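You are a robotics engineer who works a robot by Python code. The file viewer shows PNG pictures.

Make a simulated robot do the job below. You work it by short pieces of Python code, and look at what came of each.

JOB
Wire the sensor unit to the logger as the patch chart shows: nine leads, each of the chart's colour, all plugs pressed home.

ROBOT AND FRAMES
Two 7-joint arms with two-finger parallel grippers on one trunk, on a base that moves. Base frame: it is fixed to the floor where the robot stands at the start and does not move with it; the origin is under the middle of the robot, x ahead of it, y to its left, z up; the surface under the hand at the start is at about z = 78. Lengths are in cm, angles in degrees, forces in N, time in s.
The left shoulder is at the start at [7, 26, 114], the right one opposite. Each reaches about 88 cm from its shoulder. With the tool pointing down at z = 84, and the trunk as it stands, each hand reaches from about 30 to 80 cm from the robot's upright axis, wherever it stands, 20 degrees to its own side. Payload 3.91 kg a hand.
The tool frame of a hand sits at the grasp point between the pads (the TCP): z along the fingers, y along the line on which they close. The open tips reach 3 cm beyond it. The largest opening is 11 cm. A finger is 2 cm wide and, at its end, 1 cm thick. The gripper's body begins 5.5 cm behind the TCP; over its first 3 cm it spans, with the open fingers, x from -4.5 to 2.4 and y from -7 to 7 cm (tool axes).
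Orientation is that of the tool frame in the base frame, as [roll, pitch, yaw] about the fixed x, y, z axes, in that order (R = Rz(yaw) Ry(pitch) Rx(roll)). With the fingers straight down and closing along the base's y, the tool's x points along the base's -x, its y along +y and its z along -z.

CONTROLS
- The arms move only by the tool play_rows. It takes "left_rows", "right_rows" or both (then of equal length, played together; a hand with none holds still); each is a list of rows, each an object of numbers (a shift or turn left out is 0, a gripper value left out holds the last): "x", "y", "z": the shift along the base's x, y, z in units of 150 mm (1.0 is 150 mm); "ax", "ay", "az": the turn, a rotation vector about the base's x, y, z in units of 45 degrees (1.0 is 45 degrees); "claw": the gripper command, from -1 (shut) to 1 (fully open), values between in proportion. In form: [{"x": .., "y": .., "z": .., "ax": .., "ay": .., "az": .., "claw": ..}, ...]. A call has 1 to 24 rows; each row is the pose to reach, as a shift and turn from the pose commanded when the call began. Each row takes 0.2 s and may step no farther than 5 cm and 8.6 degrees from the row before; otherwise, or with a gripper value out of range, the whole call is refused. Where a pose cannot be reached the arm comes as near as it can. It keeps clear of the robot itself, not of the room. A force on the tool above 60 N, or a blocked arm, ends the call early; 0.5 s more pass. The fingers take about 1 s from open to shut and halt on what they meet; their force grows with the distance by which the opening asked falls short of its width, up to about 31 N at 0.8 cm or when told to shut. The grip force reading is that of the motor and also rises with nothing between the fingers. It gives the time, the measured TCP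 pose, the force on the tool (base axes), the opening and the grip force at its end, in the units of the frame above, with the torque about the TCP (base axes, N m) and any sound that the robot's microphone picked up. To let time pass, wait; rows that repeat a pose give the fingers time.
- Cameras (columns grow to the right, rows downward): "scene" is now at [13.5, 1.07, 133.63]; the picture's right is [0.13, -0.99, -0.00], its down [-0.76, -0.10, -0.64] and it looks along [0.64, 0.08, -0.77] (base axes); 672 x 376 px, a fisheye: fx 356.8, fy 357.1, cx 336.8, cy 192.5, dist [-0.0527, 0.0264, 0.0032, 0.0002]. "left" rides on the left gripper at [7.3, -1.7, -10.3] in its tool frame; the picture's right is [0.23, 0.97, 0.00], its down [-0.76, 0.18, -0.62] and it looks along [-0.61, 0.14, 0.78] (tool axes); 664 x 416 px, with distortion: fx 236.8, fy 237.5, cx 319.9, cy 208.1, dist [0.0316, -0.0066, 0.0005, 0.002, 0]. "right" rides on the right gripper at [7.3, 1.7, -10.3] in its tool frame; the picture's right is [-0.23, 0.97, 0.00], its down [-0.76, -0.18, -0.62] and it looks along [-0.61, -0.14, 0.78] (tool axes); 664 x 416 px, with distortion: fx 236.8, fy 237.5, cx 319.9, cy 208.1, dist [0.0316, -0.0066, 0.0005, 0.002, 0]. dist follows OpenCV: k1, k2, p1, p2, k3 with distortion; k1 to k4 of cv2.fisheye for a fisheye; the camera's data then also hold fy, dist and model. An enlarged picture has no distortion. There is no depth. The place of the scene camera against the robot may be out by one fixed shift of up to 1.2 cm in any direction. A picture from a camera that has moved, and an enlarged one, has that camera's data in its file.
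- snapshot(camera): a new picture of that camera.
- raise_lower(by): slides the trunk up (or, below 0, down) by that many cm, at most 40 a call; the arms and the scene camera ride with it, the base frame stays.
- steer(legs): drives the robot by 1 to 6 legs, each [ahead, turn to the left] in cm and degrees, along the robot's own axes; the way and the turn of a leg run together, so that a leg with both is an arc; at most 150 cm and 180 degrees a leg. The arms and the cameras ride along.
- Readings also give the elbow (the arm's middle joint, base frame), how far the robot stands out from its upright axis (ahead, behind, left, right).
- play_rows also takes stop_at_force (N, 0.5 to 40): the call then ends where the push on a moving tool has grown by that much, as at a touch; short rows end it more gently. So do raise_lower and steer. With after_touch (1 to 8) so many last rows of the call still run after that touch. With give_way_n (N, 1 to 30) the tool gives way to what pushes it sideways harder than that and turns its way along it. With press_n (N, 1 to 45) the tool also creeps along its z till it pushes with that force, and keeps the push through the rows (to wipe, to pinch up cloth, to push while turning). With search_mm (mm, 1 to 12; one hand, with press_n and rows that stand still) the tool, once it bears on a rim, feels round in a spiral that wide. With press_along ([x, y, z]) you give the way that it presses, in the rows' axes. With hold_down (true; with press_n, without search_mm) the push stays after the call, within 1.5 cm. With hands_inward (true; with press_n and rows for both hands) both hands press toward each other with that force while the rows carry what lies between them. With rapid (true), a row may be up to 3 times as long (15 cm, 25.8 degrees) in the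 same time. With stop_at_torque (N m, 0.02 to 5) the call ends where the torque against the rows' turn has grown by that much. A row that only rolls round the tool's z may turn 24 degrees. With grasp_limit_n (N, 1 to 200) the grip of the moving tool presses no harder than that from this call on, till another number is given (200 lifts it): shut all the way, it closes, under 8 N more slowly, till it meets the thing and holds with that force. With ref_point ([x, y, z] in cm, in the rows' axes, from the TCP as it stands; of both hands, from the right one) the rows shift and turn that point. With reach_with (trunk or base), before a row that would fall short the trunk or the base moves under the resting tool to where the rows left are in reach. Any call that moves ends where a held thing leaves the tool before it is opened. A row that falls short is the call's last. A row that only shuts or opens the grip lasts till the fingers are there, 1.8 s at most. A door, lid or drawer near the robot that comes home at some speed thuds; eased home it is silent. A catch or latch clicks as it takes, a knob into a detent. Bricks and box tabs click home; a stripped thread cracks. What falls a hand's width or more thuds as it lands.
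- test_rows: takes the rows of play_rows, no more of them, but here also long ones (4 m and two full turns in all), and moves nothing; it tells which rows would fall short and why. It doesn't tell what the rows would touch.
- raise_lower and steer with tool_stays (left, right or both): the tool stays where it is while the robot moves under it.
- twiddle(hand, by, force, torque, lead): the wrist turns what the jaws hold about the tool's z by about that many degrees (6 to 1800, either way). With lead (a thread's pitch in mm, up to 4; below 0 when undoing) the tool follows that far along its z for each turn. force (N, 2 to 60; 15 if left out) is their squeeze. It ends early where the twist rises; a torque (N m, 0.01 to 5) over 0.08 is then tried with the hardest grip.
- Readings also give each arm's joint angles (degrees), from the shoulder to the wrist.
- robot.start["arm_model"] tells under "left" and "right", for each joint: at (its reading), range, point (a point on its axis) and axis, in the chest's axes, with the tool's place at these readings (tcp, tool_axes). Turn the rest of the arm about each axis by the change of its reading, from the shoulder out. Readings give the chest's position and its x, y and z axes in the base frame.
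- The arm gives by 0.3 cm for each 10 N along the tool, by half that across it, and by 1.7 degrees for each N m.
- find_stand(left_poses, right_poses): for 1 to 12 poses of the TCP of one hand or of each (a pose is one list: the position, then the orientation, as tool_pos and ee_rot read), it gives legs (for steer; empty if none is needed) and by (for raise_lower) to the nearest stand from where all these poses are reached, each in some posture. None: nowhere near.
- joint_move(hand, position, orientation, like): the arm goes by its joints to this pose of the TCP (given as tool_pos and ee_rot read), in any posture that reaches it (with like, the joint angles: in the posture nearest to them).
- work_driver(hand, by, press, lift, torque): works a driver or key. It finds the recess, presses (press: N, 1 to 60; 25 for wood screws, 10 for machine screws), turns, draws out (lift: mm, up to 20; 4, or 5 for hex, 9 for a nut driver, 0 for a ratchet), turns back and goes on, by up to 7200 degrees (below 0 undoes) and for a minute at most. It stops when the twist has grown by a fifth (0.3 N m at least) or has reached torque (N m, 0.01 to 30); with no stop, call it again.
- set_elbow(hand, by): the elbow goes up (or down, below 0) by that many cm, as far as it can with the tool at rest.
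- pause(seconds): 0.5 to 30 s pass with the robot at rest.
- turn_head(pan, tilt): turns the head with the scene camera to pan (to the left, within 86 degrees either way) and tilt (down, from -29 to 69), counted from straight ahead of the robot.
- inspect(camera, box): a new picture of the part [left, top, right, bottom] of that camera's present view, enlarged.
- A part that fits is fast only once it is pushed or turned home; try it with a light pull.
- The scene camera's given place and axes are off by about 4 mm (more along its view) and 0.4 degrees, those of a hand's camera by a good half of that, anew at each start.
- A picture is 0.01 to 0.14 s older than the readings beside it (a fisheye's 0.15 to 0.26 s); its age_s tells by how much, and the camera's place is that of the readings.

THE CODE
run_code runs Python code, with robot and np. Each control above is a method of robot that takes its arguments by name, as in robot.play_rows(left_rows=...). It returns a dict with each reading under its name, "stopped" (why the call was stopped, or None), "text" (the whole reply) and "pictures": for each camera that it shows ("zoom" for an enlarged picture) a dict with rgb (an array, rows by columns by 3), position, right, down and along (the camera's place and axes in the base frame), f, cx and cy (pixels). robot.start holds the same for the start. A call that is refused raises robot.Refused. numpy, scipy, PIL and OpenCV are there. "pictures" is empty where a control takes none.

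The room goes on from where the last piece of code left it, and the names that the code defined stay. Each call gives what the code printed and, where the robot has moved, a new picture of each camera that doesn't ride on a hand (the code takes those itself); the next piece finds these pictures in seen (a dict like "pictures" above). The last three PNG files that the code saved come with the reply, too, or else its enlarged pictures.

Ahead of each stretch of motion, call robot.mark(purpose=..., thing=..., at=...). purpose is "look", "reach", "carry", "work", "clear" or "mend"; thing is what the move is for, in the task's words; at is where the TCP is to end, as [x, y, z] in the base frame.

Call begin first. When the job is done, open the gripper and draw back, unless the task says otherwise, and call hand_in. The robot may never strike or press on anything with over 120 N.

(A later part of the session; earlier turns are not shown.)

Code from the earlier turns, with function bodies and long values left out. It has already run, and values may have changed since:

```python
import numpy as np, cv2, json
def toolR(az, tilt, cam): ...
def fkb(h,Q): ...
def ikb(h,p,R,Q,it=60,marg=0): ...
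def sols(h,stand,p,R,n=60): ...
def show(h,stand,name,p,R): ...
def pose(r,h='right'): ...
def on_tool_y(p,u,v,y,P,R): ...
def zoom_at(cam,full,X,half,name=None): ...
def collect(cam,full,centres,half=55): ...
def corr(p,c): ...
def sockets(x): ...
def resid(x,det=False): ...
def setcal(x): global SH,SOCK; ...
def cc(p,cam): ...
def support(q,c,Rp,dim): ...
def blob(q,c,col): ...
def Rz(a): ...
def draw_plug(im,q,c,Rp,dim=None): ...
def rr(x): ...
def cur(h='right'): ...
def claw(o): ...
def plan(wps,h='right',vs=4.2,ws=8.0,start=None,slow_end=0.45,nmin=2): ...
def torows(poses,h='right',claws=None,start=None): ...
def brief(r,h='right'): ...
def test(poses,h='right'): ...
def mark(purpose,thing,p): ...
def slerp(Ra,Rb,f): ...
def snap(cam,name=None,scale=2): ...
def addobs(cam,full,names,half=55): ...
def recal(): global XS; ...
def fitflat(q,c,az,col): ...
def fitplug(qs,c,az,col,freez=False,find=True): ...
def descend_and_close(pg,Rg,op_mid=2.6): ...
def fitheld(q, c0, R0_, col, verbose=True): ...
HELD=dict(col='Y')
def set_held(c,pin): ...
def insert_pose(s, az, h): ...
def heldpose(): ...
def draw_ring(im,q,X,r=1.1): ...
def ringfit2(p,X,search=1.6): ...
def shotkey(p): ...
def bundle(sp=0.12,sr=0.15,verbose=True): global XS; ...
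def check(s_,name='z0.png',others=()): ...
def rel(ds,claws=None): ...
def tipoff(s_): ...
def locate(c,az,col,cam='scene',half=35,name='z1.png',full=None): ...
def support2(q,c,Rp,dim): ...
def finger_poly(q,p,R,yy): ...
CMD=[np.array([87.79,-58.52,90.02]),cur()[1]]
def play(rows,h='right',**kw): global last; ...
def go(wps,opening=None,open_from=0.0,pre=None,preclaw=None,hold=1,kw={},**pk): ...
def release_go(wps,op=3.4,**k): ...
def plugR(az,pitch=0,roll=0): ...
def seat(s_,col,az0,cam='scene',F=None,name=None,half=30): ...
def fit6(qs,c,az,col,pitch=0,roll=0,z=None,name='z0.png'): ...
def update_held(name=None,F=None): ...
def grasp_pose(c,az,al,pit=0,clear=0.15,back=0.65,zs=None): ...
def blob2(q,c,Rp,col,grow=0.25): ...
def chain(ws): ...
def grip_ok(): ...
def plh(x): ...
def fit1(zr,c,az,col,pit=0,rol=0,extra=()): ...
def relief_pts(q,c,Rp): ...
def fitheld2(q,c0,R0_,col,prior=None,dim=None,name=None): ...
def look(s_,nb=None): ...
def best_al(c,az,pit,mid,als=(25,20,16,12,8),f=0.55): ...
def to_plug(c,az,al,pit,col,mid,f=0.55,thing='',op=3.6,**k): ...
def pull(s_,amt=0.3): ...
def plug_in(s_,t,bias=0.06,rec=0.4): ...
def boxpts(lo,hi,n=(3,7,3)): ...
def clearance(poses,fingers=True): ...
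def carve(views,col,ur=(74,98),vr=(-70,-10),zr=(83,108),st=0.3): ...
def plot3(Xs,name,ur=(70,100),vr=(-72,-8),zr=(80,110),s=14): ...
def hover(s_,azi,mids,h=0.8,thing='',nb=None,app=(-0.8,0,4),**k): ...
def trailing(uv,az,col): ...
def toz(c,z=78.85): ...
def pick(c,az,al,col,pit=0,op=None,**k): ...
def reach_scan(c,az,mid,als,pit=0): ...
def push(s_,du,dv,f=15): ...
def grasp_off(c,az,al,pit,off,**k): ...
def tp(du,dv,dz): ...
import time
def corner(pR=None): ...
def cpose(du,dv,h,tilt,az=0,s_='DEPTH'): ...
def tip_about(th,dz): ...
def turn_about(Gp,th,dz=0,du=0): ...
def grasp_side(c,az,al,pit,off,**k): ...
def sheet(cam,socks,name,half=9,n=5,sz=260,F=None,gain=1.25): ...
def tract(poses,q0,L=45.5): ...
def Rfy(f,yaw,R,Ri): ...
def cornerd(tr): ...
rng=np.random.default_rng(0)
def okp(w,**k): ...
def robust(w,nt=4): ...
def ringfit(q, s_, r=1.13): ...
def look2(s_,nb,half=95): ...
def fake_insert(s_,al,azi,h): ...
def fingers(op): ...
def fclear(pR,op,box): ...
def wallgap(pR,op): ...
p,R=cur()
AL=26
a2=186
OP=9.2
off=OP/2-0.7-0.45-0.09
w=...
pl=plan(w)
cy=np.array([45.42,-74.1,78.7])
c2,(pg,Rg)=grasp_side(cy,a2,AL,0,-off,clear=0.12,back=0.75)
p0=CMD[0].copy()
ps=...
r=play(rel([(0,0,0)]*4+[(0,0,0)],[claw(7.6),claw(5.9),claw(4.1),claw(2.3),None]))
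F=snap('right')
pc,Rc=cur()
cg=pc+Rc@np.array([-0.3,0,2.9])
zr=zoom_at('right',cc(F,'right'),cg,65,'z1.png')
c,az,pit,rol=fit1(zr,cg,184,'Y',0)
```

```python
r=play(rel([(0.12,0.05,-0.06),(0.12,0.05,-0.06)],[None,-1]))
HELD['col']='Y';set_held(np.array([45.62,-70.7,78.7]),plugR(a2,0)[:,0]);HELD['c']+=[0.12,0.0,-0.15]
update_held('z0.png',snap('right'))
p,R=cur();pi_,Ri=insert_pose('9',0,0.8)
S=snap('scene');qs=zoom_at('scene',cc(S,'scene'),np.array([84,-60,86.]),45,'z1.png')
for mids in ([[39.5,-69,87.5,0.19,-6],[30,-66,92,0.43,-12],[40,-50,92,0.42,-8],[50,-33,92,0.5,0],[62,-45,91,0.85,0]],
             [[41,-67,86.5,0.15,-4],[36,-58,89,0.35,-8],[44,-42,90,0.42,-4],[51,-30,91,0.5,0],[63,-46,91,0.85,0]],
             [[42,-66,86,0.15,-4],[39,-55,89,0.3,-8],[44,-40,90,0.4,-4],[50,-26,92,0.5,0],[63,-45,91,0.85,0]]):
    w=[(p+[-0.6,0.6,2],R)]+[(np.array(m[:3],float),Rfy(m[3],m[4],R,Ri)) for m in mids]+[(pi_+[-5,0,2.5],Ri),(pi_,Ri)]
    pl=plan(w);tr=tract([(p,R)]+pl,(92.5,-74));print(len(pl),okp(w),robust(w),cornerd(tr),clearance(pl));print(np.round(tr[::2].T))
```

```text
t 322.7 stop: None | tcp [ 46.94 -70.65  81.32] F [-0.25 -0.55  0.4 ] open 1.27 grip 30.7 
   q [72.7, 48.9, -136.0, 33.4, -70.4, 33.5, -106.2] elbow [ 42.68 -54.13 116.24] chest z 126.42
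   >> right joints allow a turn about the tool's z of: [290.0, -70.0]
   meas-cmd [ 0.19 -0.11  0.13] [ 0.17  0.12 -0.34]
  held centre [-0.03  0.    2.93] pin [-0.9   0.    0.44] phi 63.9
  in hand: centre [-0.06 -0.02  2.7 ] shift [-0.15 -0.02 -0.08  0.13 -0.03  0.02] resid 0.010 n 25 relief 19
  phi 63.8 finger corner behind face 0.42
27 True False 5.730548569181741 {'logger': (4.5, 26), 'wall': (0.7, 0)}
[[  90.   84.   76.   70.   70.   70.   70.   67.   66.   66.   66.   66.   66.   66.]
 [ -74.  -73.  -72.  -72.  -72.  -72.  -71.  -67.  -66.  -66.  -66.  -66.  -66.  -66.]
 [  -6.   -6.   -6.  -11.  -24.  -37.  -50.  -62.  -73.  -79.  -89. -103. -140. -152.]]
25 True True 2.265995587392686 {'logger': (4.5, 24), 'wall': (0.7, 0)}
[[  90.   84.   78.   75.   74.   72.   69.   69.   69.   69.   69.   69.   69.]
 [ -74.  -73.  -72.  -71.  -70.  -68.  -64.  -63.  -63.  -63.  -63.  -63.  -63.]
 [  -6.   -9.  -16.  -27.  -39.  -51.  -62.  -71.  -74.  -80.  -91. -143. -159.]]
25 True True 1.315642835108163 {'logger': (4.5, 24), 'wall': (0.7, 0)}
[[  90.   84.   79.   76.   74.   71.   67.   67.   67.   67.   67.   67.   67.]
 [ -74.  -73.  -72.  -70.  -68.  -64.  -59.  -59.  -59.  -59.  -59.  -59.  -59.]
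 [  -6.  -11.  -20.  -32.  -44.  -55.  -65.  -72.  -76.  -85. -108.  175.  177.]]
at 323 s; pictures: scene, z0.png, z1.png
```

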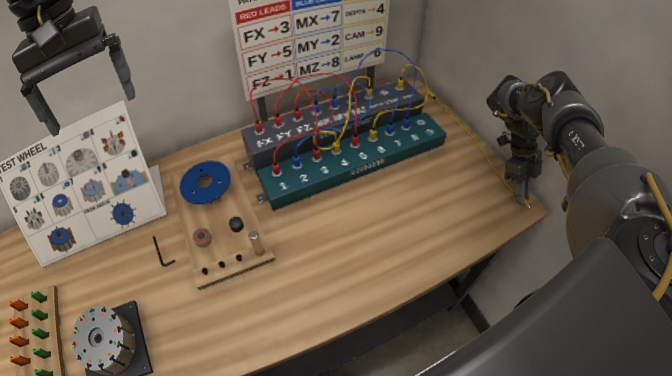

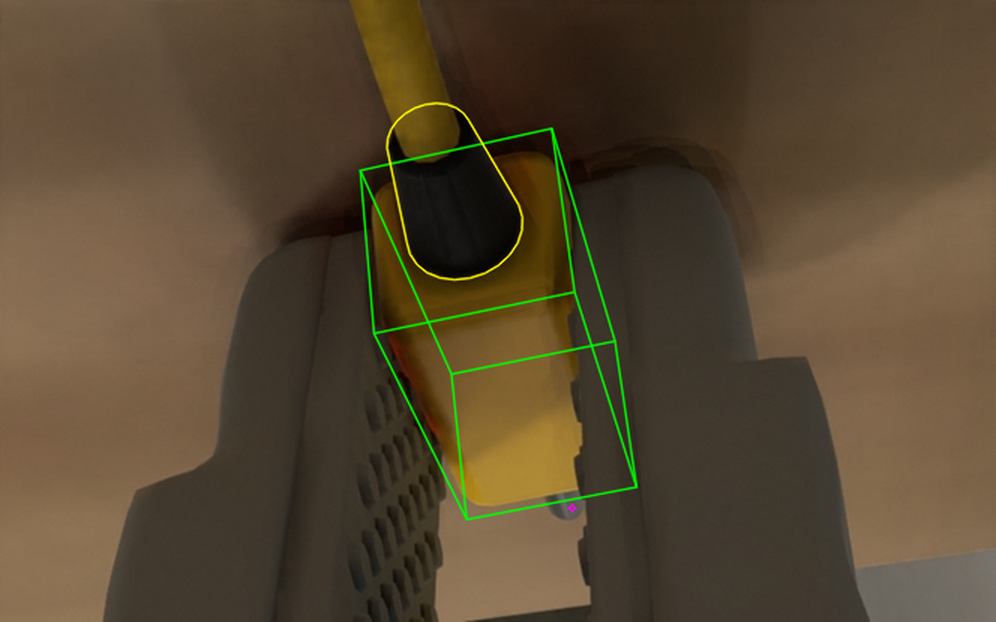

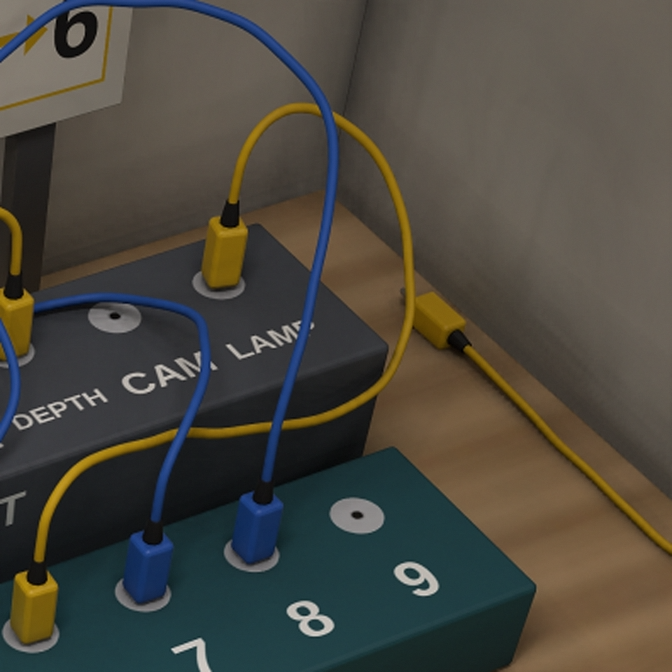

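```python
out=[]
for mids in ([[40.5,-67.5,87,0.18,-5],[33,-62,91,0.4,-10],[41,-45,91,0.44,-6],[49,-22,92,0.52,0],[64,-42,92,0.88,0]],
             [[41,-67,86.5,0.15,-4],[35,-59,89,0.36,-8],[43,-42,90,0.42,-4],[49,-21,92,0.52,0],[64,-42,92,0.88,0]],
             [[41,-67,86.5,0.15,-4],[35,-59,89,0.36,-8],[43,-42,91,0.42,-4],[50,-22,96,0.55,0],[65,-42,93,0.9,0]]):
    w=[(p+[-0.6,0.7,2],R)]+[(np.array(m[:3],float),Rfy(m[3],m[4],R,Ri)) for m in mids]+[(pi_+[-5,1.5,2.5],Ri),(pi_,Ri)]
    pl=plan(w);tr=tract([(p,R)]+pl,(92.5,-74),L=48);print(len(pl),okp(w,vs=3.9,ws=6.8),robust(w),cornerd(tr),clearance(pl),min(min(wallgap(x,1.4)) for x in pl));print(np.round(tr[::2].T));out.append(w)
```

```text
29 False False 2.7463429179735837 {'logger': (4.5, 28), 'wall': (0.8, 0)} 1.8055543679620172
[[  92.   87.   79.   75.   75.   74.   71.   67.   66.   66.   66.   66.   66.   66.   66.]
 [ -74.  -73.  -72.  -71.  -71.  -70.  -66.  -61.  -58.  -58.  -58.  -58.  -58.  -58.  -58.]
 [  -6.   -7.  -10.  -19.  -31.  -43.  -53.  -62.  -72.  -78.  -84.  -96. -120. -179.  175.]]
28 True False 1.517516043246772 {'logger': (4.5, 27), 'wall': (0.8, 0)} 1.8148645482953896
[[  92.   86.   79.   77.   77.   74.   70.   67.   67.   67.   67.   67.   67.   67.]
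 [ -74.  -73.  -72.  -71.  -71.  -68.  -63.  -57.  -57.  -57.  -57.  -57.  -57.  -57.]
 [  -6.   -9.  -14.  -25.  -37.  -48.  -58.  -66.  -73.  -78.  -86. -101. -158.  168.]]
28 False False 1.9693842354133295 {'logger': (4.5, 27), 'wall': (0.8, 0)} 1.8077415428036545
[[  92.   86.   79.   77.   76.   74.   70.   66.   66.   66.   66.   66.   66.   66.]
 [ -74.  -73.  -72.  -71.  -71.  -68.  -63.  -56.  -55.  -55.  -55.  -55.  -55.  -55.]
 [  -6.   -9.  -14.  -25.  -37.  -48.  -58.  -67.  -75.  -82.  -92. -113. -176.  162.]]
at 323 s; pictures: scene
```

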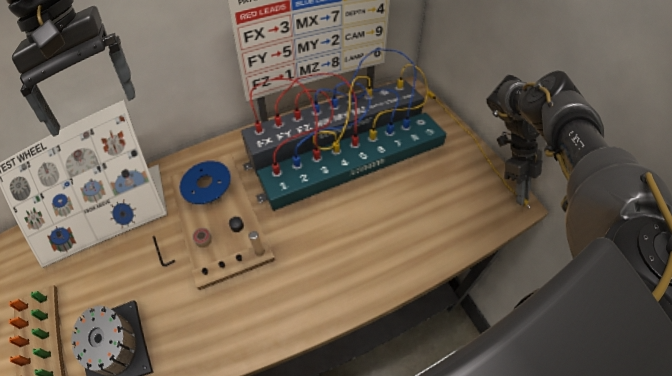

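```python
out=[]
for end in ([46,-20,92,0.42,0],[47,-22,93,0.45,0],[48,-20,94,0.48,0],[45,-24,90,0.36,0]):
  for mid in ([39,-50,91,0.42,-8],[38,-48,89,0.38,-6]):
    mids=[[39.5,-68,87.5,0.19,-6],[27,-66,93.5,0.44,-12],mid,end]
    w=[(p+[-0.6,0.7,2],R)]+[(np.array(m[:3],float),Rfy(m[3],m[4],R,Ri)) for m in mids]
    w2=[(np.array([64,-40,93.]),Rfy(0.88,0,R,Ri)),(pi_+[-5,1.5,2.5],Ri),(pi_,Ri)]
    pl=plan(w,vs=3.9,ws=6.8);tr=tract([(p,R)]+pl,(92.5,-74),L=48);print(end,mid,len(pl),okp(w,vs=3.9,ws=6.8),robust(w),okp(w+w2),round(cornerd(tr),1),np.round(tr[-1]));out.append(w)
```

```text
[46, -20, 92, 0.42, 0] [39, -50, 91, 0.42, -8] 22 True False False 5.8 [ 62. -56. -71.]
[46, -20, 92, 0.42, 0] [38, -48, 89, 0.38, -6] 22 True False False 5.8 [ 62. -56. -72.]
[47, -22, 93, 0.45, 0] [39, -50, 91, 0.42, -8] 22 True False False 5.7 [ 62. -57. -72.]
[47, -22, 93, 0.45, 0] [38, -48, 89, 0.38, -6] 22 True False False 5.7 [ 62. -57. -72.]
[48, -20, 94, 0.48, 0] [39, -50, 91, 0.42, -8] 22 True False False 5.8 [ 62. -55. -74.]
[48, -20, 94, 0.48, 0] [38, -48, 89, 0.38, -6] 22 True False False 5.8 [ 62. -55. -74.]
[45, -24, 90, 0.36, 0] [39, -50, 91, 0.42, -8] 21 True False False 5.8 [ 63. -60. -68.]
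[45, -24, 90, 0.36, 0] [38, -48, 89, 0.38, -6] 21 True False True 5.8 [ 63. -61. -68.]
at 323 s; pictures: scene
```

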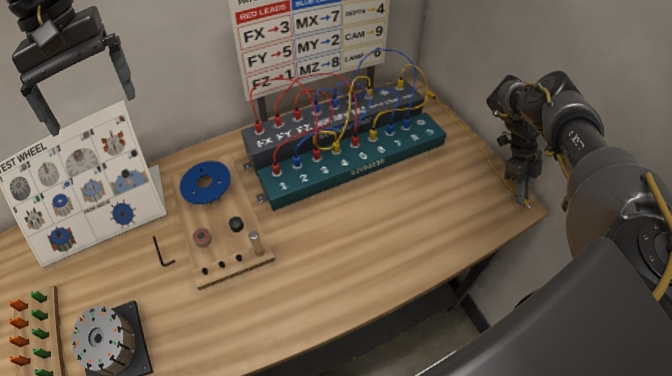

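```python
print(chain(plan(out[0]+w2)[::-1][::2][::-1]))
res=[];t0=time.time()
while time.time()-t0<110:
    mids=[[rng.uniform(38,42),-67.5,rng.uniform(85,89),rng.uniform(0.15,0.3),rng.uniform(-8,0)],
          [rng.uniform(26,32),rng.uniform(-66,-62),rng.uniform(87,95),rng.uniform(0.38,0.52),rng.uniform(-18,-4)],
          [rng.uniform(39,46),rng.uniform(-52,-44),rng.uniform(86,93),rng.uniform(0.25,0.45),rng.uniform(-12,6)],
          [rng.uniform(46,51),rng.uniform(-23,-17),rng.uniform(86,94),rng.uniform(0.2,0.45),rng.uniform(-5,15)]]
    w=[(p+[-0.6,0.7,2],R)]+[(np.array(m[:3],float),Rfy(m[3],m[4],R,Ri)) for m in mids]
    w2=[(np.array([64,-40,93.]),Rfy(0.75,0,R,Ri)),(pi_+[-5,1.5,2.5],Ri),(pi_,Ri)]
    pl=plan(w,vs=3.9,ws=6.8);tr=tract([(p,R)]+pl,(92.5,-74),L=48)
    if tr[-1,0]>64.5 or tr[-1,1]<-60 or cornerd(tr)<3: continue
    if okp(w,vs=3.9,ws=6.8) and okp(w+w2) and robust(w,3): res.append((len(pl),np.round(tr[-1]),np.round(mids,2).tolist(),w))
res.sort(key=lambda x:x[0]);print(len(res))
for x in res[:8]: print(x[:3])
```

```text
right hand would fall short: row 8, 9, 10, 11 (row 8: joint 3, 4 at its end (1 is at the shoulder); short by 2.8 cm and 1.0 degrees; another posture of the arm reaches the last pose; with reach_with the robot looks for a place from which the rows are in reach)
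54
(21, array([ 64., -55., -71.]), [[39.12, -67.5, 87.7, 0.21, -1.07], [31.12, -65.83, 91.02, 0.41, -4.75], [39.7, -47.12, 90.1, 0.38, -2.89], [48.35, -19.68, 91.65, 0.37, 11.75]])
(21, array([ 64., -55., -71.]), [[40.21, -67.5, 87.32, 0.17, -4.57], [31.32, -65.69, 94.6, 0.39, -13.16], [39.6, -48.43, 89.24, 0.37, -1.57], [47.34, -18.53, 88.28, 0.32, 10.98]])
(21, array([ 64., -57., -68.]), [[38.46, -67.5, 85.69, 0.27, -4.8], [29.12, -64.33, 89.17, 0.4, -9.25], [39.95, -48.61, 91.92, 0.32, -0.82], [46.19, -22.37, 93.44, 0.34, 2.81]])
(21, array([ 64., -55., -73.]), [[38.79, -67.5, 88.2, 0.18, -2.11], [28.98, -63.0, 94.43, 0.39, -10.81], [41.45, -47.42, 88.35, 0.3, -11.64], [48.68, -18.1, 88.89, 0.43, 4.3]])
(21, array([ 64., -58., -70.]), [[39.27, -67.5, 88.31, 0.19, -1.04], [28.28, -64.27, 94.2, 0.41, -4.97], [41.03, -50.84, 88.47, 0.34, -6.62], [46.56, -20.99, 86.62, 0.28, 11.69]])
(21, array([ 64., -57., -69.]), [[40.48, -67.5, 85.54, 0.18, -2.88], [30.71, -65.7, 93.51, 0.39, -14.04], [39.46, -45.17, 87.74, 0.31, 4.89], [46.8, -21.0, 91.11, 0.25, 10.28]])
(21, array([ 64., -57., -68.]), [[40.16, -67.5, 88.19, 0.18, -0.68], [27.95, -62.8, 89.39, 0.39, -5.35], [40.07, -50.92, 91.95, 0.38, 5.73], [46.02, -20.77, 89.48, 0.35, 6.12]])
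(21, array([ 64., -55., -71.]), [[40.95, -67.5, 86.89, 0.16, -6.09], [28.85, -62.45, 91.78, 0.47, -9.1], [42.8, -44.74, 88.82, 0.3, -4.08], [47.95, -20.23, 90.75, 0.39, 14.87]])
at 323 s; pictures: scene
```

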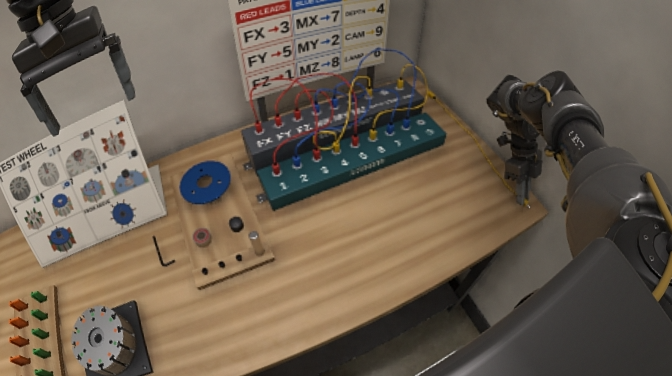

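```python
w=res[1][3];print(clearance(plan(w)),min(min(wallgap(x,1.4)) for x in plan(w)))
mark('carry','yellow lead out of the corner and its plug to logger socket 9',insert_pose('9',0,-1.4)[0])
r=go(w,vs=3.9,ws=6.8,hold=0)
F=snap('right','r.png',1.5);S=snap('scene','s.png',2);update_held('z0.png',F)
```

```text
{'wall': (0.8, 0)} 1.80472447069792
t 327.5 stop: None | tcp [ 47.46 -18.56  88.42] F [-0.06 -0.61 -1.1 ] open 1.26 grip 31.0 
   q [86.8, 23.1, -115.7, 128.1, -70.4, -20.8, -1.9] elbow [ 53.54 -39.29 123.19] chest z 126.59
   >> right joints allow a turn about the tool's z of: [170.0, -170.0]
   meas-cmd [ 0.12 -0.02  0.14] [ 0.28  0.42 -0.15]
   rows 21
  in hand: centre [0.09 0.04 2.8 ] shift [ 0.15  0.06  0.1  -1.84 -0.03 -0.01] resid 0.006 n 27 relief 19
  phi 65.6 finger corner behind face 0.32
at 328 s; pictures: scene, r.png, s.png, z0.png
```

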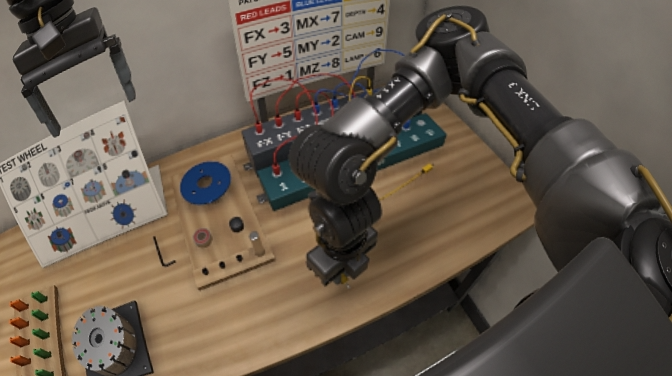

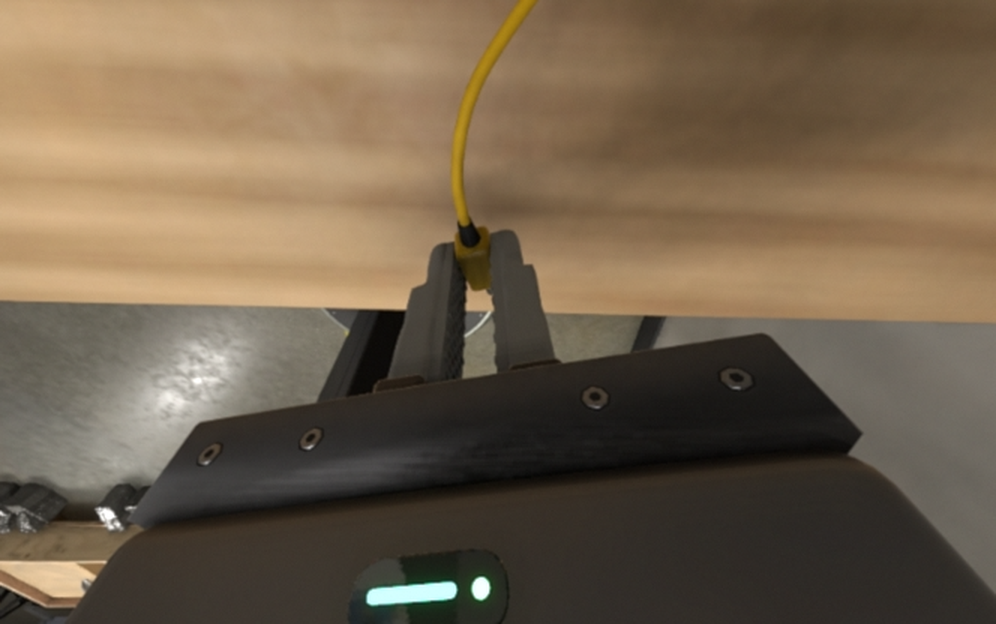

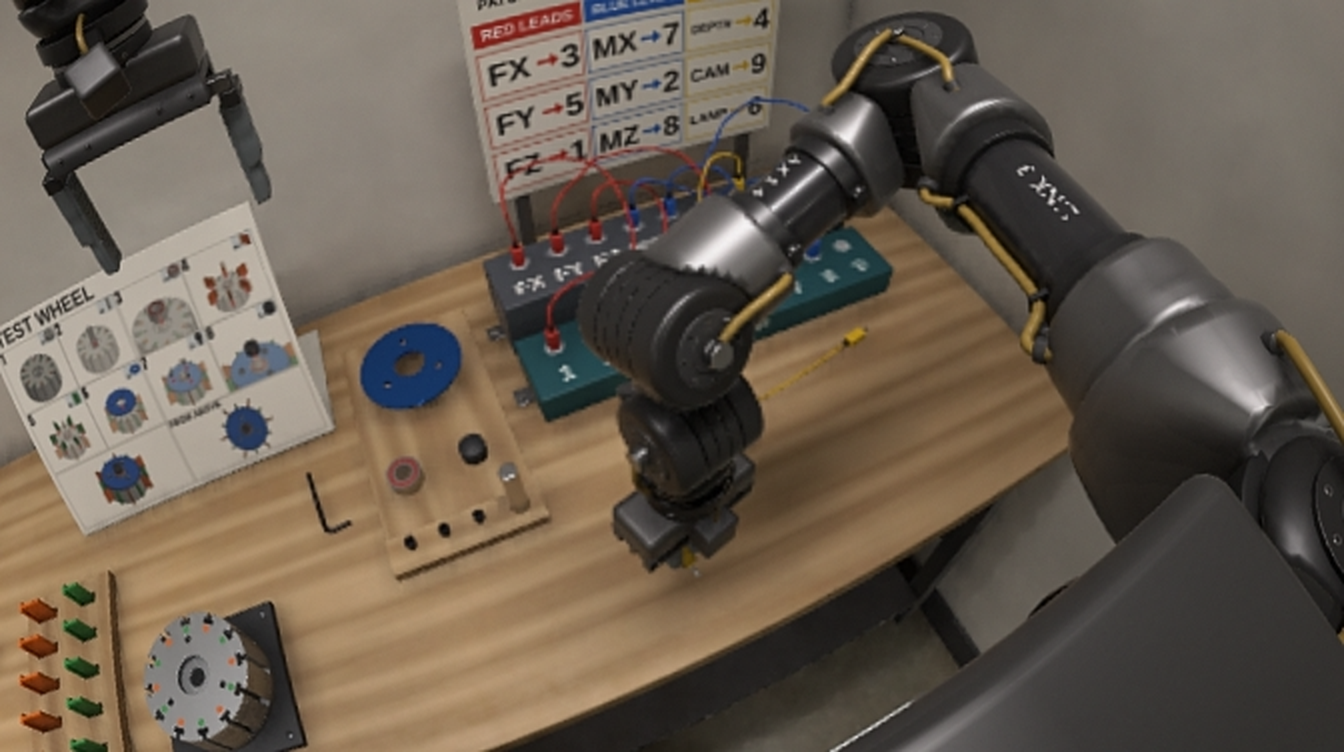

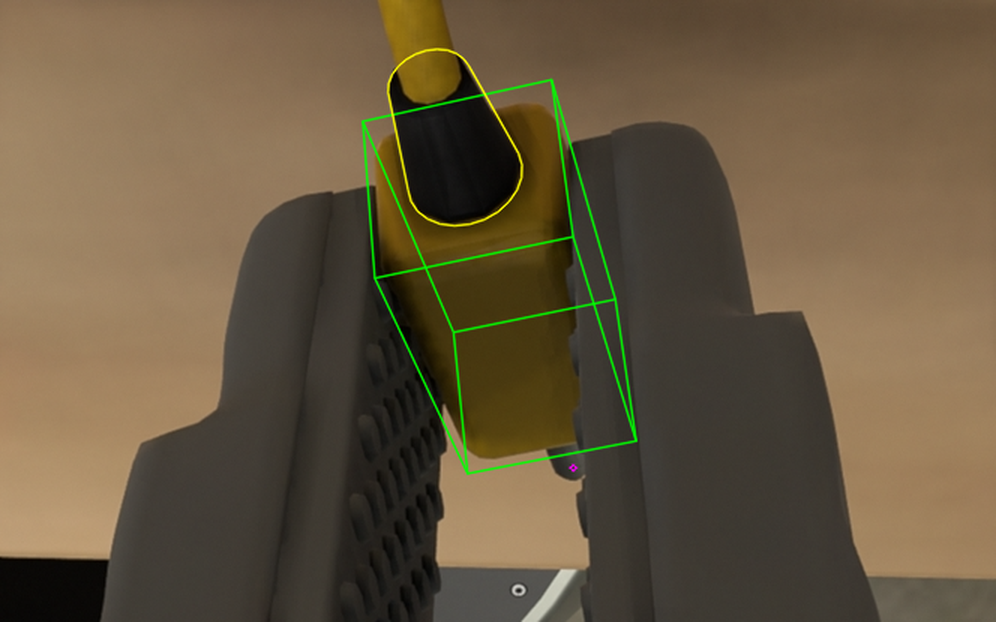

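```python
p,R=cur();pi_,Ri=insert_pose('9',0,0.8)
w=[(np.array([52,-40,93.]),slerp(R,Ri,0.3)),(np.array([60,-58,94.]),slerp(R,Ri,0.8)),(pi_+[-5,-0.8,3],Ri),(pi_,Ri)]
pl=plan(w,vs=3.7,ws=6.6);print(len(pl),okp(w),robust(w),clearance(pl))
if robust(w):
    r=go(w,vs=3.7,ws=6.6)
    F=snap('right','r.png',1.5);t=look2('9',['8','9']);S=snap('scene','s.png',2)
```

```text
18 True True {'logger': (4.3, 17)}
t 331.7 stop: None | tcp [ 75.91 -59.01  87.26] F [-0.28 -0.65 -0.5 ] open 1.26 grip 30.5 
   q [66.5, 60.4, -120.3, 67.2, 25.2, -9.6, -78.5] elbow [ 36.68 -58.48 116.45] chest z 126.2
   >> right joints allow a turn about the tool's z of: [360.0, -100.0]
   meas-cmd [ 0.02  0.13 -0.08] [-0.17  0.11  0.29]
   rows 19
  in hand: centre [ 0.11 -0.    2.81] shift [ 0.02 -0.04  0.01  0.05 -0.03 -0.02] resid 0.009 n 27 relief 19
  phi 65.6 finger corner behind face 0.31
[('8', (array([-0.08, -0.09,  0.  ]), 15)), ('9', (array([-0.08, -0.1 ,  0.  ]), 24))]
  TIP - SOCKET [0.11 0.27 0.73] lag [ 0.02  0.13 -0.08]
at 332 s; pictures: scene, r.png, z2.png, s.png
```

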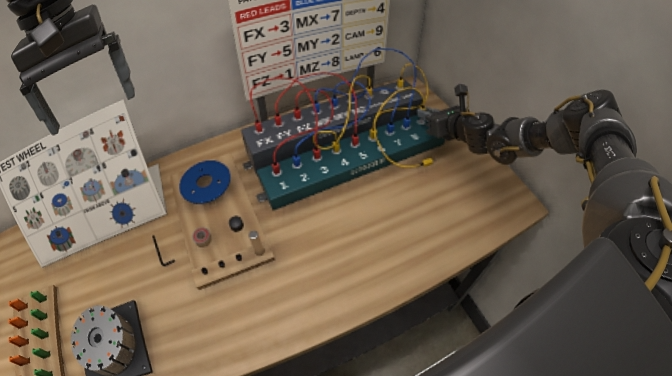

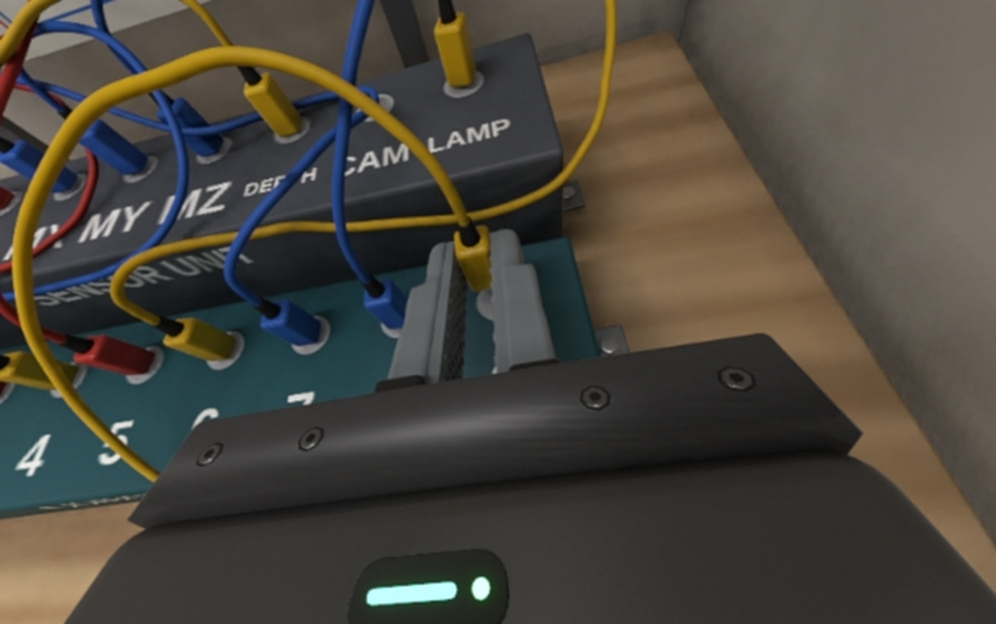

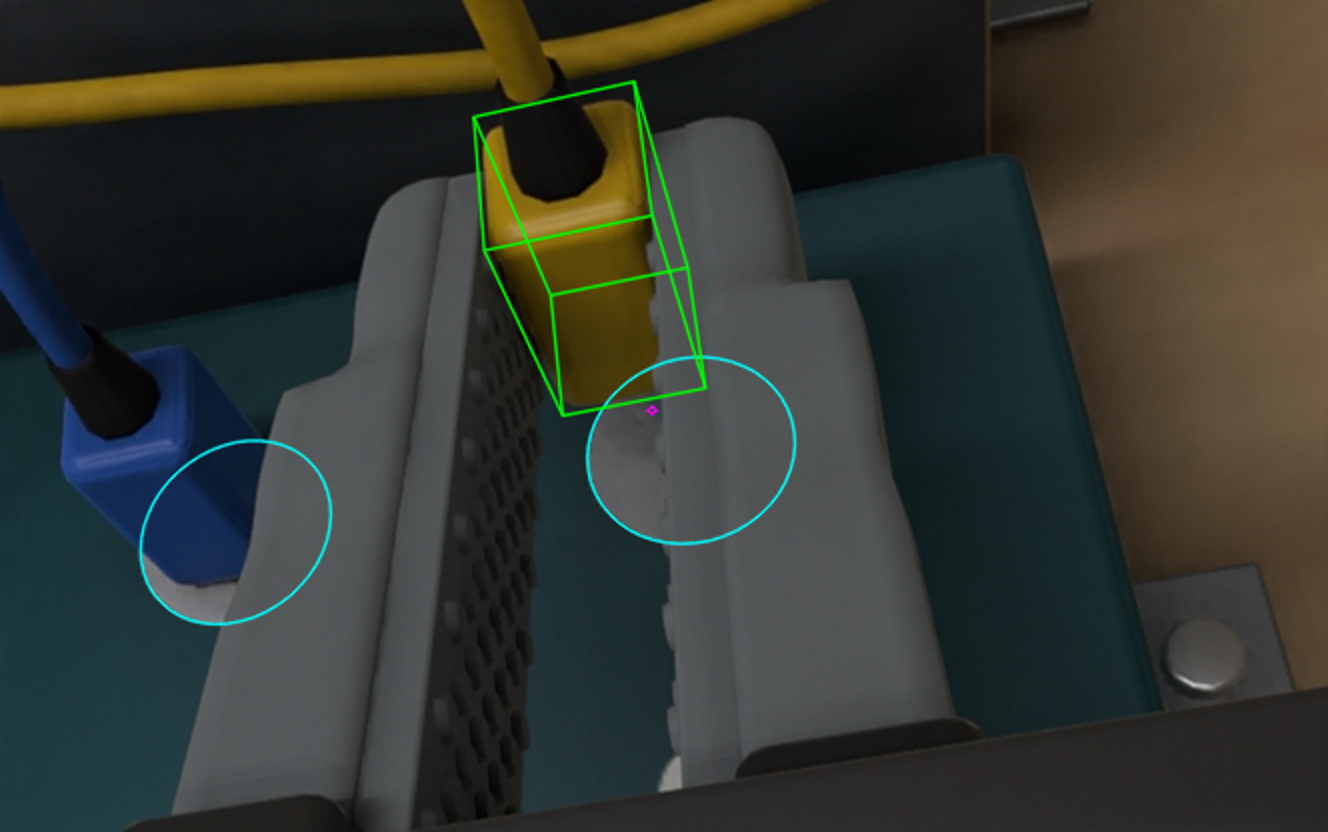

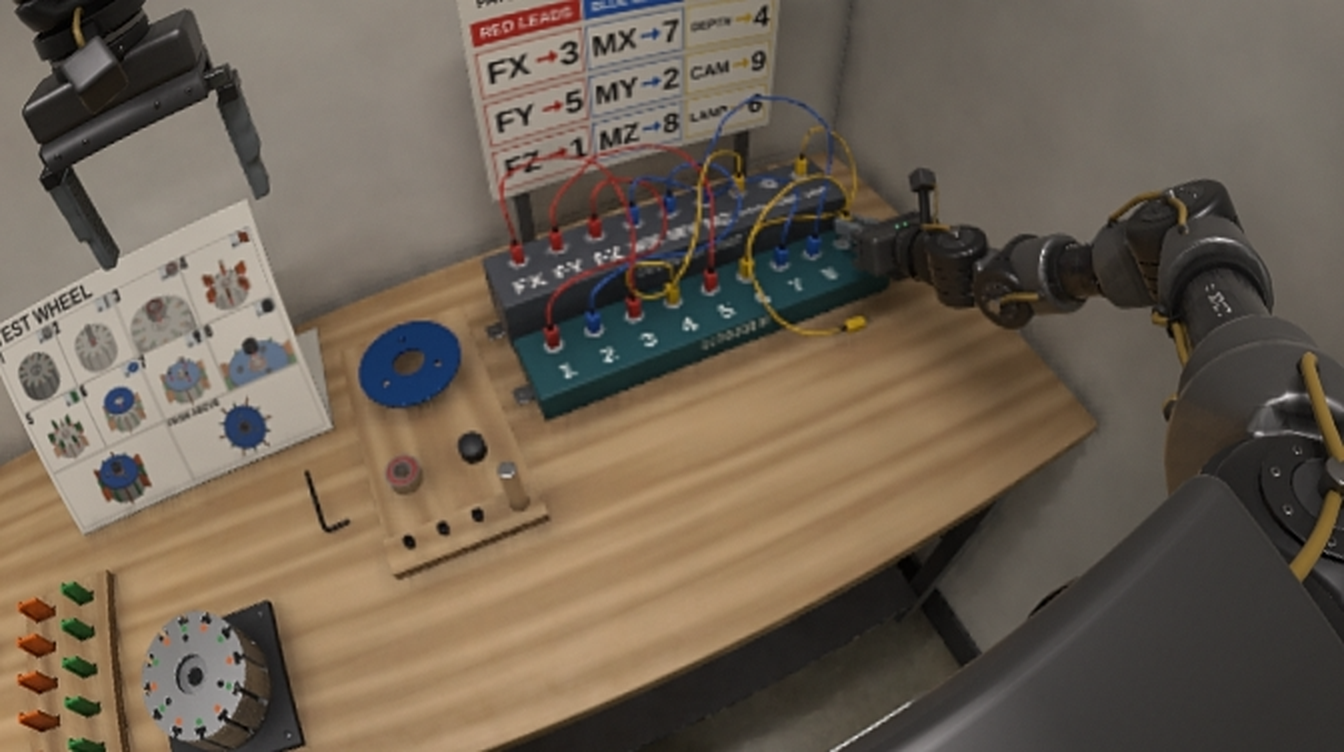

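```python
print(plug_in('9',t,bias=0.02,rec=0))
c,az,pit,rol=trailing((427,162),-85,'Y');c=toz(c,78.8);print(c)
F=snap('right','r.png',1.5)
```

```text
t 334.7 stop: stopped in row 12 (right hand): the force on the tool changed by as much as was asked; the commanded pose now lies on the row's line, as far along as the tool got | tcp [ 75.92 -59.26  85.17] F [-0.53  1.49  3.7 ] open 1.26 grip 31.3 
   q [61.6, 57.6, -118.7, 61.1, 28.7, -7.3, -76.7] elbow [ 36.79 -57.63 114.09] chest z 126.13
   >> right joints allow a turn about the tool's z of: [360.0, -110.0]
   >> heard: snap
   >> stopped in row 12 (right hand): the force on the tool changed by as much as was asked; the commanded pose now lies on the row's line, as far along as the tool got
  tip-socket [ 0.1  -0.04 -1.32]
t 335.4 stop: None | tcp [ 75.95 -59.38  85.3 ] F [ 0.76  1.66 -1.3 ] open 1.26 grip 30.7 
   q [62.7, 58.2, -118.9, 62.2, 27.1, -7.3, -76.8] elbow [ 37.36 -57.83 114.52] chest z 126.15
   >> right joints allow a turn about the tool's z of: [360.0, -110.0]
   meas-cmd [ 0.15  0.03 -0.04] [0.37 0.31 0.47]
  pull 1.3 N, plug rose 0.08
True
  plug [ 68.02 -54.23  78.66] az,pitch,roll [-95.5   -0.67   0.88] lowest 77.95 resid 0.023 []
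[ 67.93 -54.14  78.8 ]
at 335 s; pictures: scene, z1.png, z2.png, r.png
```

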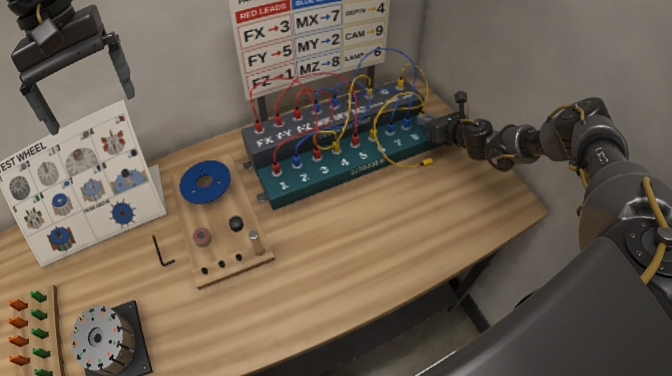

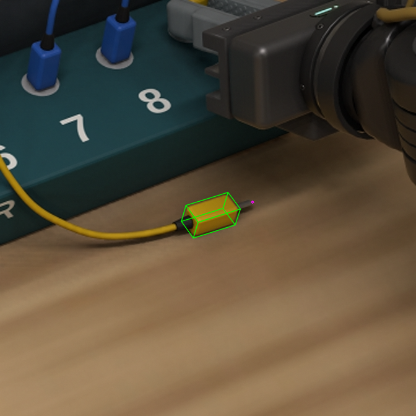

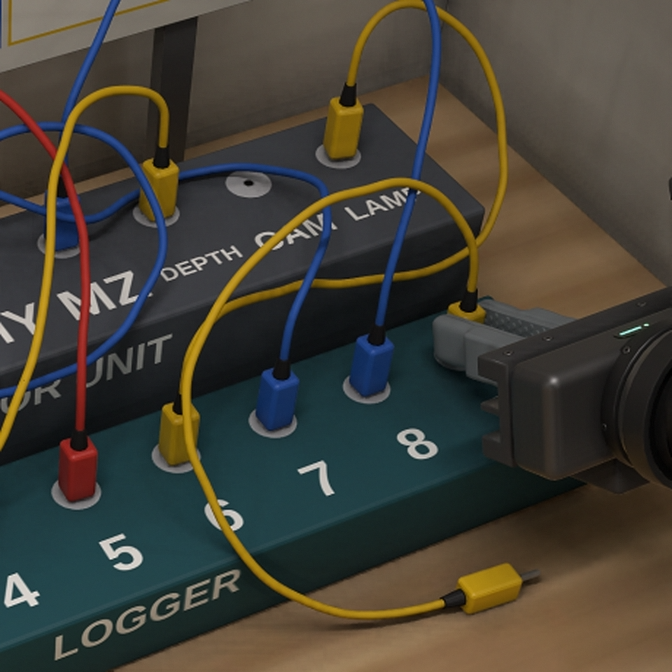

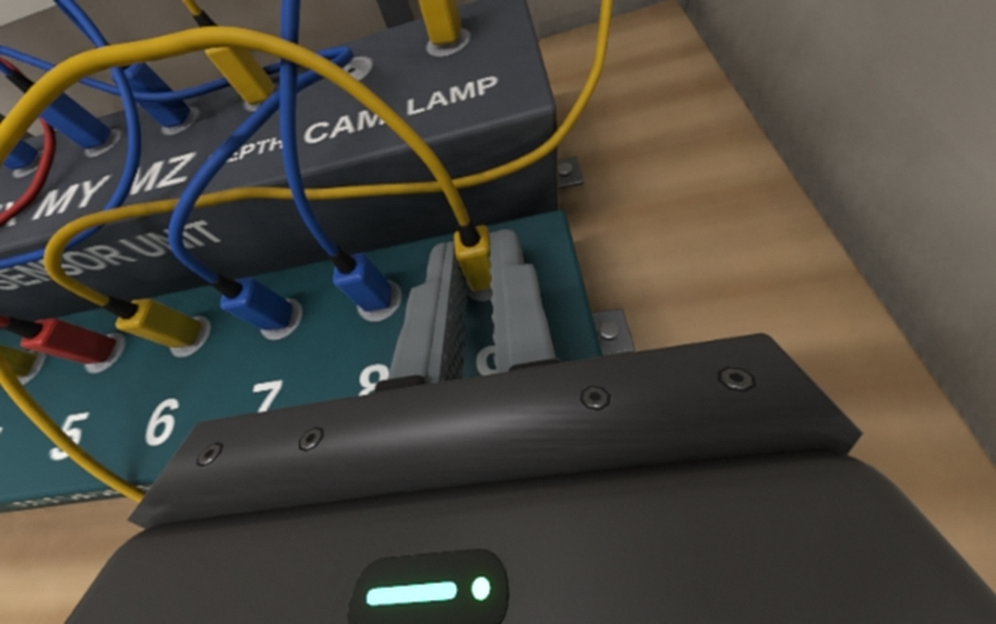

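```python
c=np.array([68.0,-54.2,78.7]);AL=38;p,R=cur()
for a2 in (-84,-88):
    c2,(pg,Rg)=grasp_side(c,a2,AL,0,-0.4,clear=0.03,back=0.62)
    w=[(p-4*R[:,2]+[0,0,1],R),(np.array([66,-58,92.]),slerp(R,Rg,0.3)),(np.array([65,-54,90.]),slerp(R,Rg,0.8)),(pg+[-0.5,0,4.8],Rg)]
    pl=plan(w);print(a2,len(pl),clearance(pl),clearance([(pg,Rg)]),fclear((pg,Rg),3.6,'logger'),okp(w+[(pg,Rg)]),robust(w))
    if okp(w+[(pg,Rg)]) and min(v[0] for v in clearance(pl).values())>1.5:
        mark('reach','other plug of the yellow lead for CAM-9',pg)
        r=release_go(w,op=3.0,opening=3.6,open_from=0.5)
        F=snap('right','r.png',1.5);zr=zoom_at('right',cc(F,'right'),c,70)
        c,az,pit,rol=fit1(zr,c,az,'Y',0)
        S=snap('scene','s.png',2);break
```

```text
-84 19 {'logger': (5.3, 18)} {'logger': (1.1, 0), 'bench': (4.5, 0)} 0.9160064000648731 True True
t 340.4 stop: None | tcp [ 67.14 -52.37  85.84] F [0.18 0.26 0.1 ] open 3.57 grip 0.0 
   q [86.8, 31.9, -132.0, 70.3, -71.7, -19.0, -140.0] elbow [ 51.   -44.77 122.42] chest z 126.38
   >> right joints allow a turn about the tool's z of: [320.0, -30.0]
   meas-cmd [0.23 0.02 0.03] [-0.35  0.44 -0.12]
   rows 22
  plug [ 68.01 -54.24  78.73] az,pitch,roll [-94.06   2.02   0.47] lowest 77.98 resid 0.008 []
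at 340 s; pictures: scene, r.png, z0.png, s.png
```

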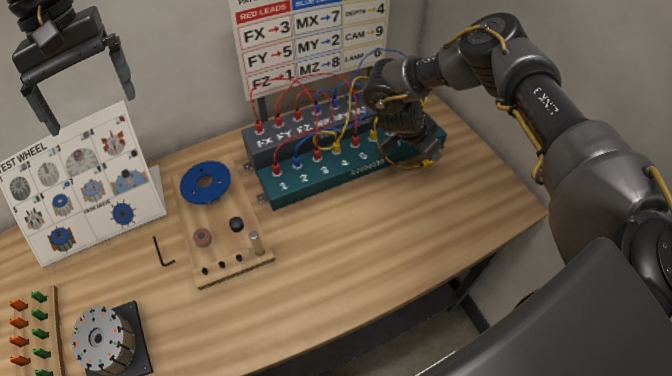

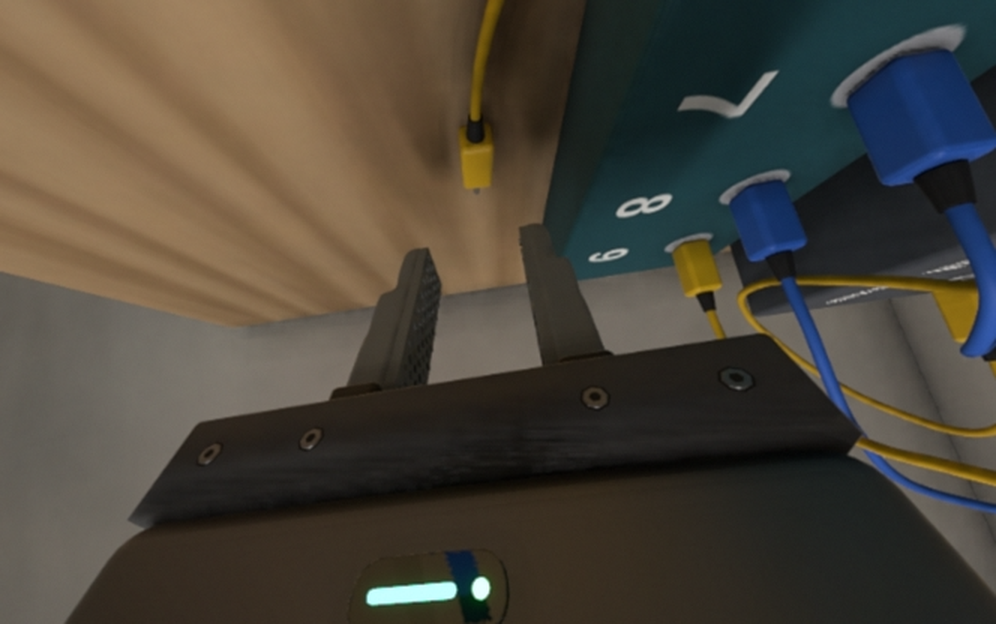

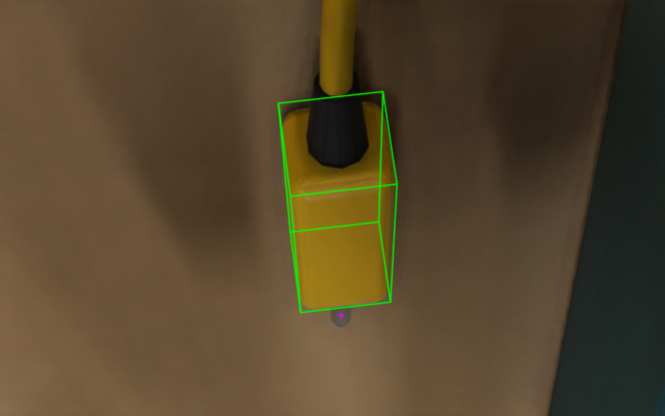

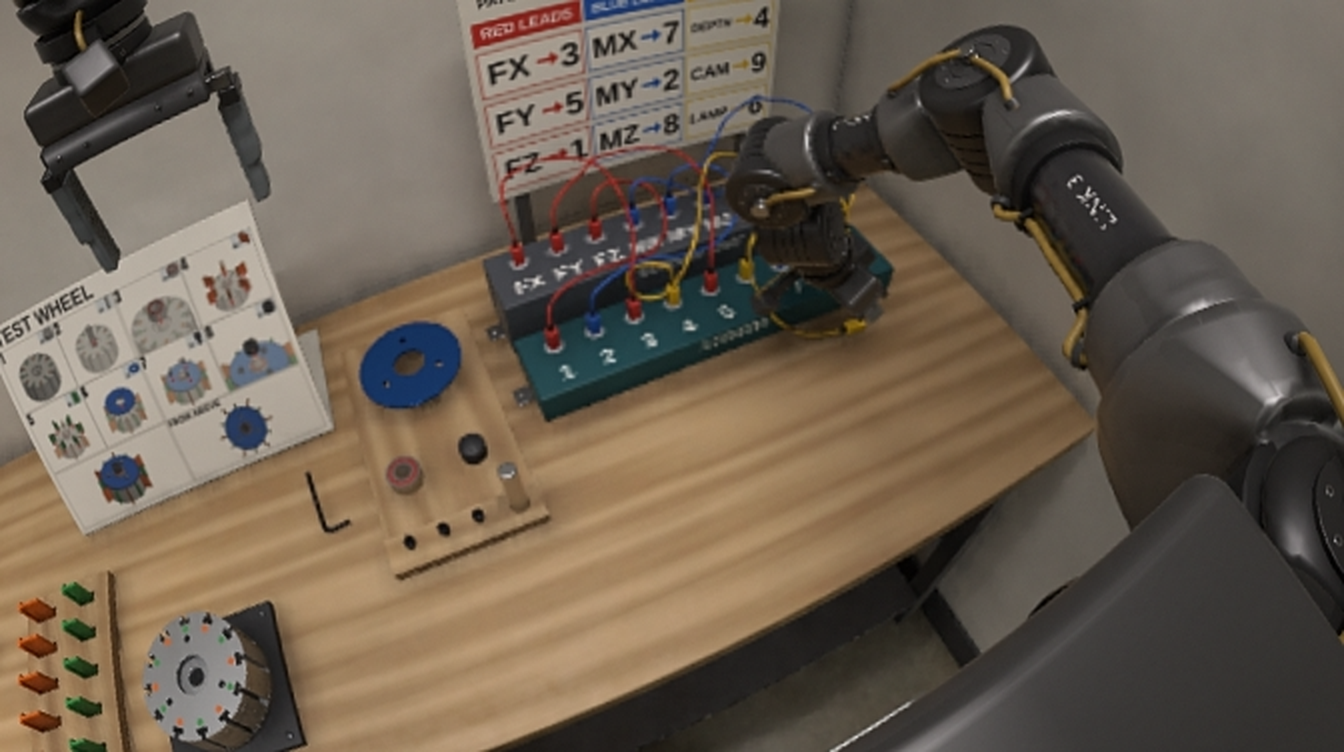

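```python
c=np.array([68.01,-54.25,78.7]);a2=-85
c2,(pg,Rg)=grasp_side(c,a2,AL,0,-0.35,clear=0.03,back=0.68);print(fclear((pg,Rg),3.6,'logger'),clearance([(pg,Rg)]))
pick(c2,a2,AL,'Y',0,clear=0.03,back=0.68)
update_held('z0.png',snap('right','r.png',1.5))
```

```text
0.8482830287400276 {'logger': (1.1, 0), 'bench': (4.5, 0)}
t 342.5 stop: None | tcp [ 67.5  -52.23  80.94] F [-0.58  0.16  1.3 ] open 1.31 grip 31.2 
   q [80.5, 29.1, -131.0, 61.5, -67.8, -18.8, -142.2] elbow [ 51.25 -43.53 118.41] chest z 126.02
   >> right joints allow a turn about the tool's z of: [360.0, -30.0]
   meas-cmd [ 0.16  0.16 -0.05] [-0.44  0.21 -0.37]
   off the aim [ 0.    0.14 -0.07]
  held centre [-0.23  0.    3.03] pin [-0.79  0.    0.62] phi 51.8
  in hand: centre [-0.21  0.19  2.84] shift [-0.11  0.14 -0.04  1.23 -0.01  0.01] resid 0.005 n 14 relief 19
  phi 50.6 finger corner behind face 0.69
at 343 s; pictures: scene, pick.png, r.png, z0.png
```

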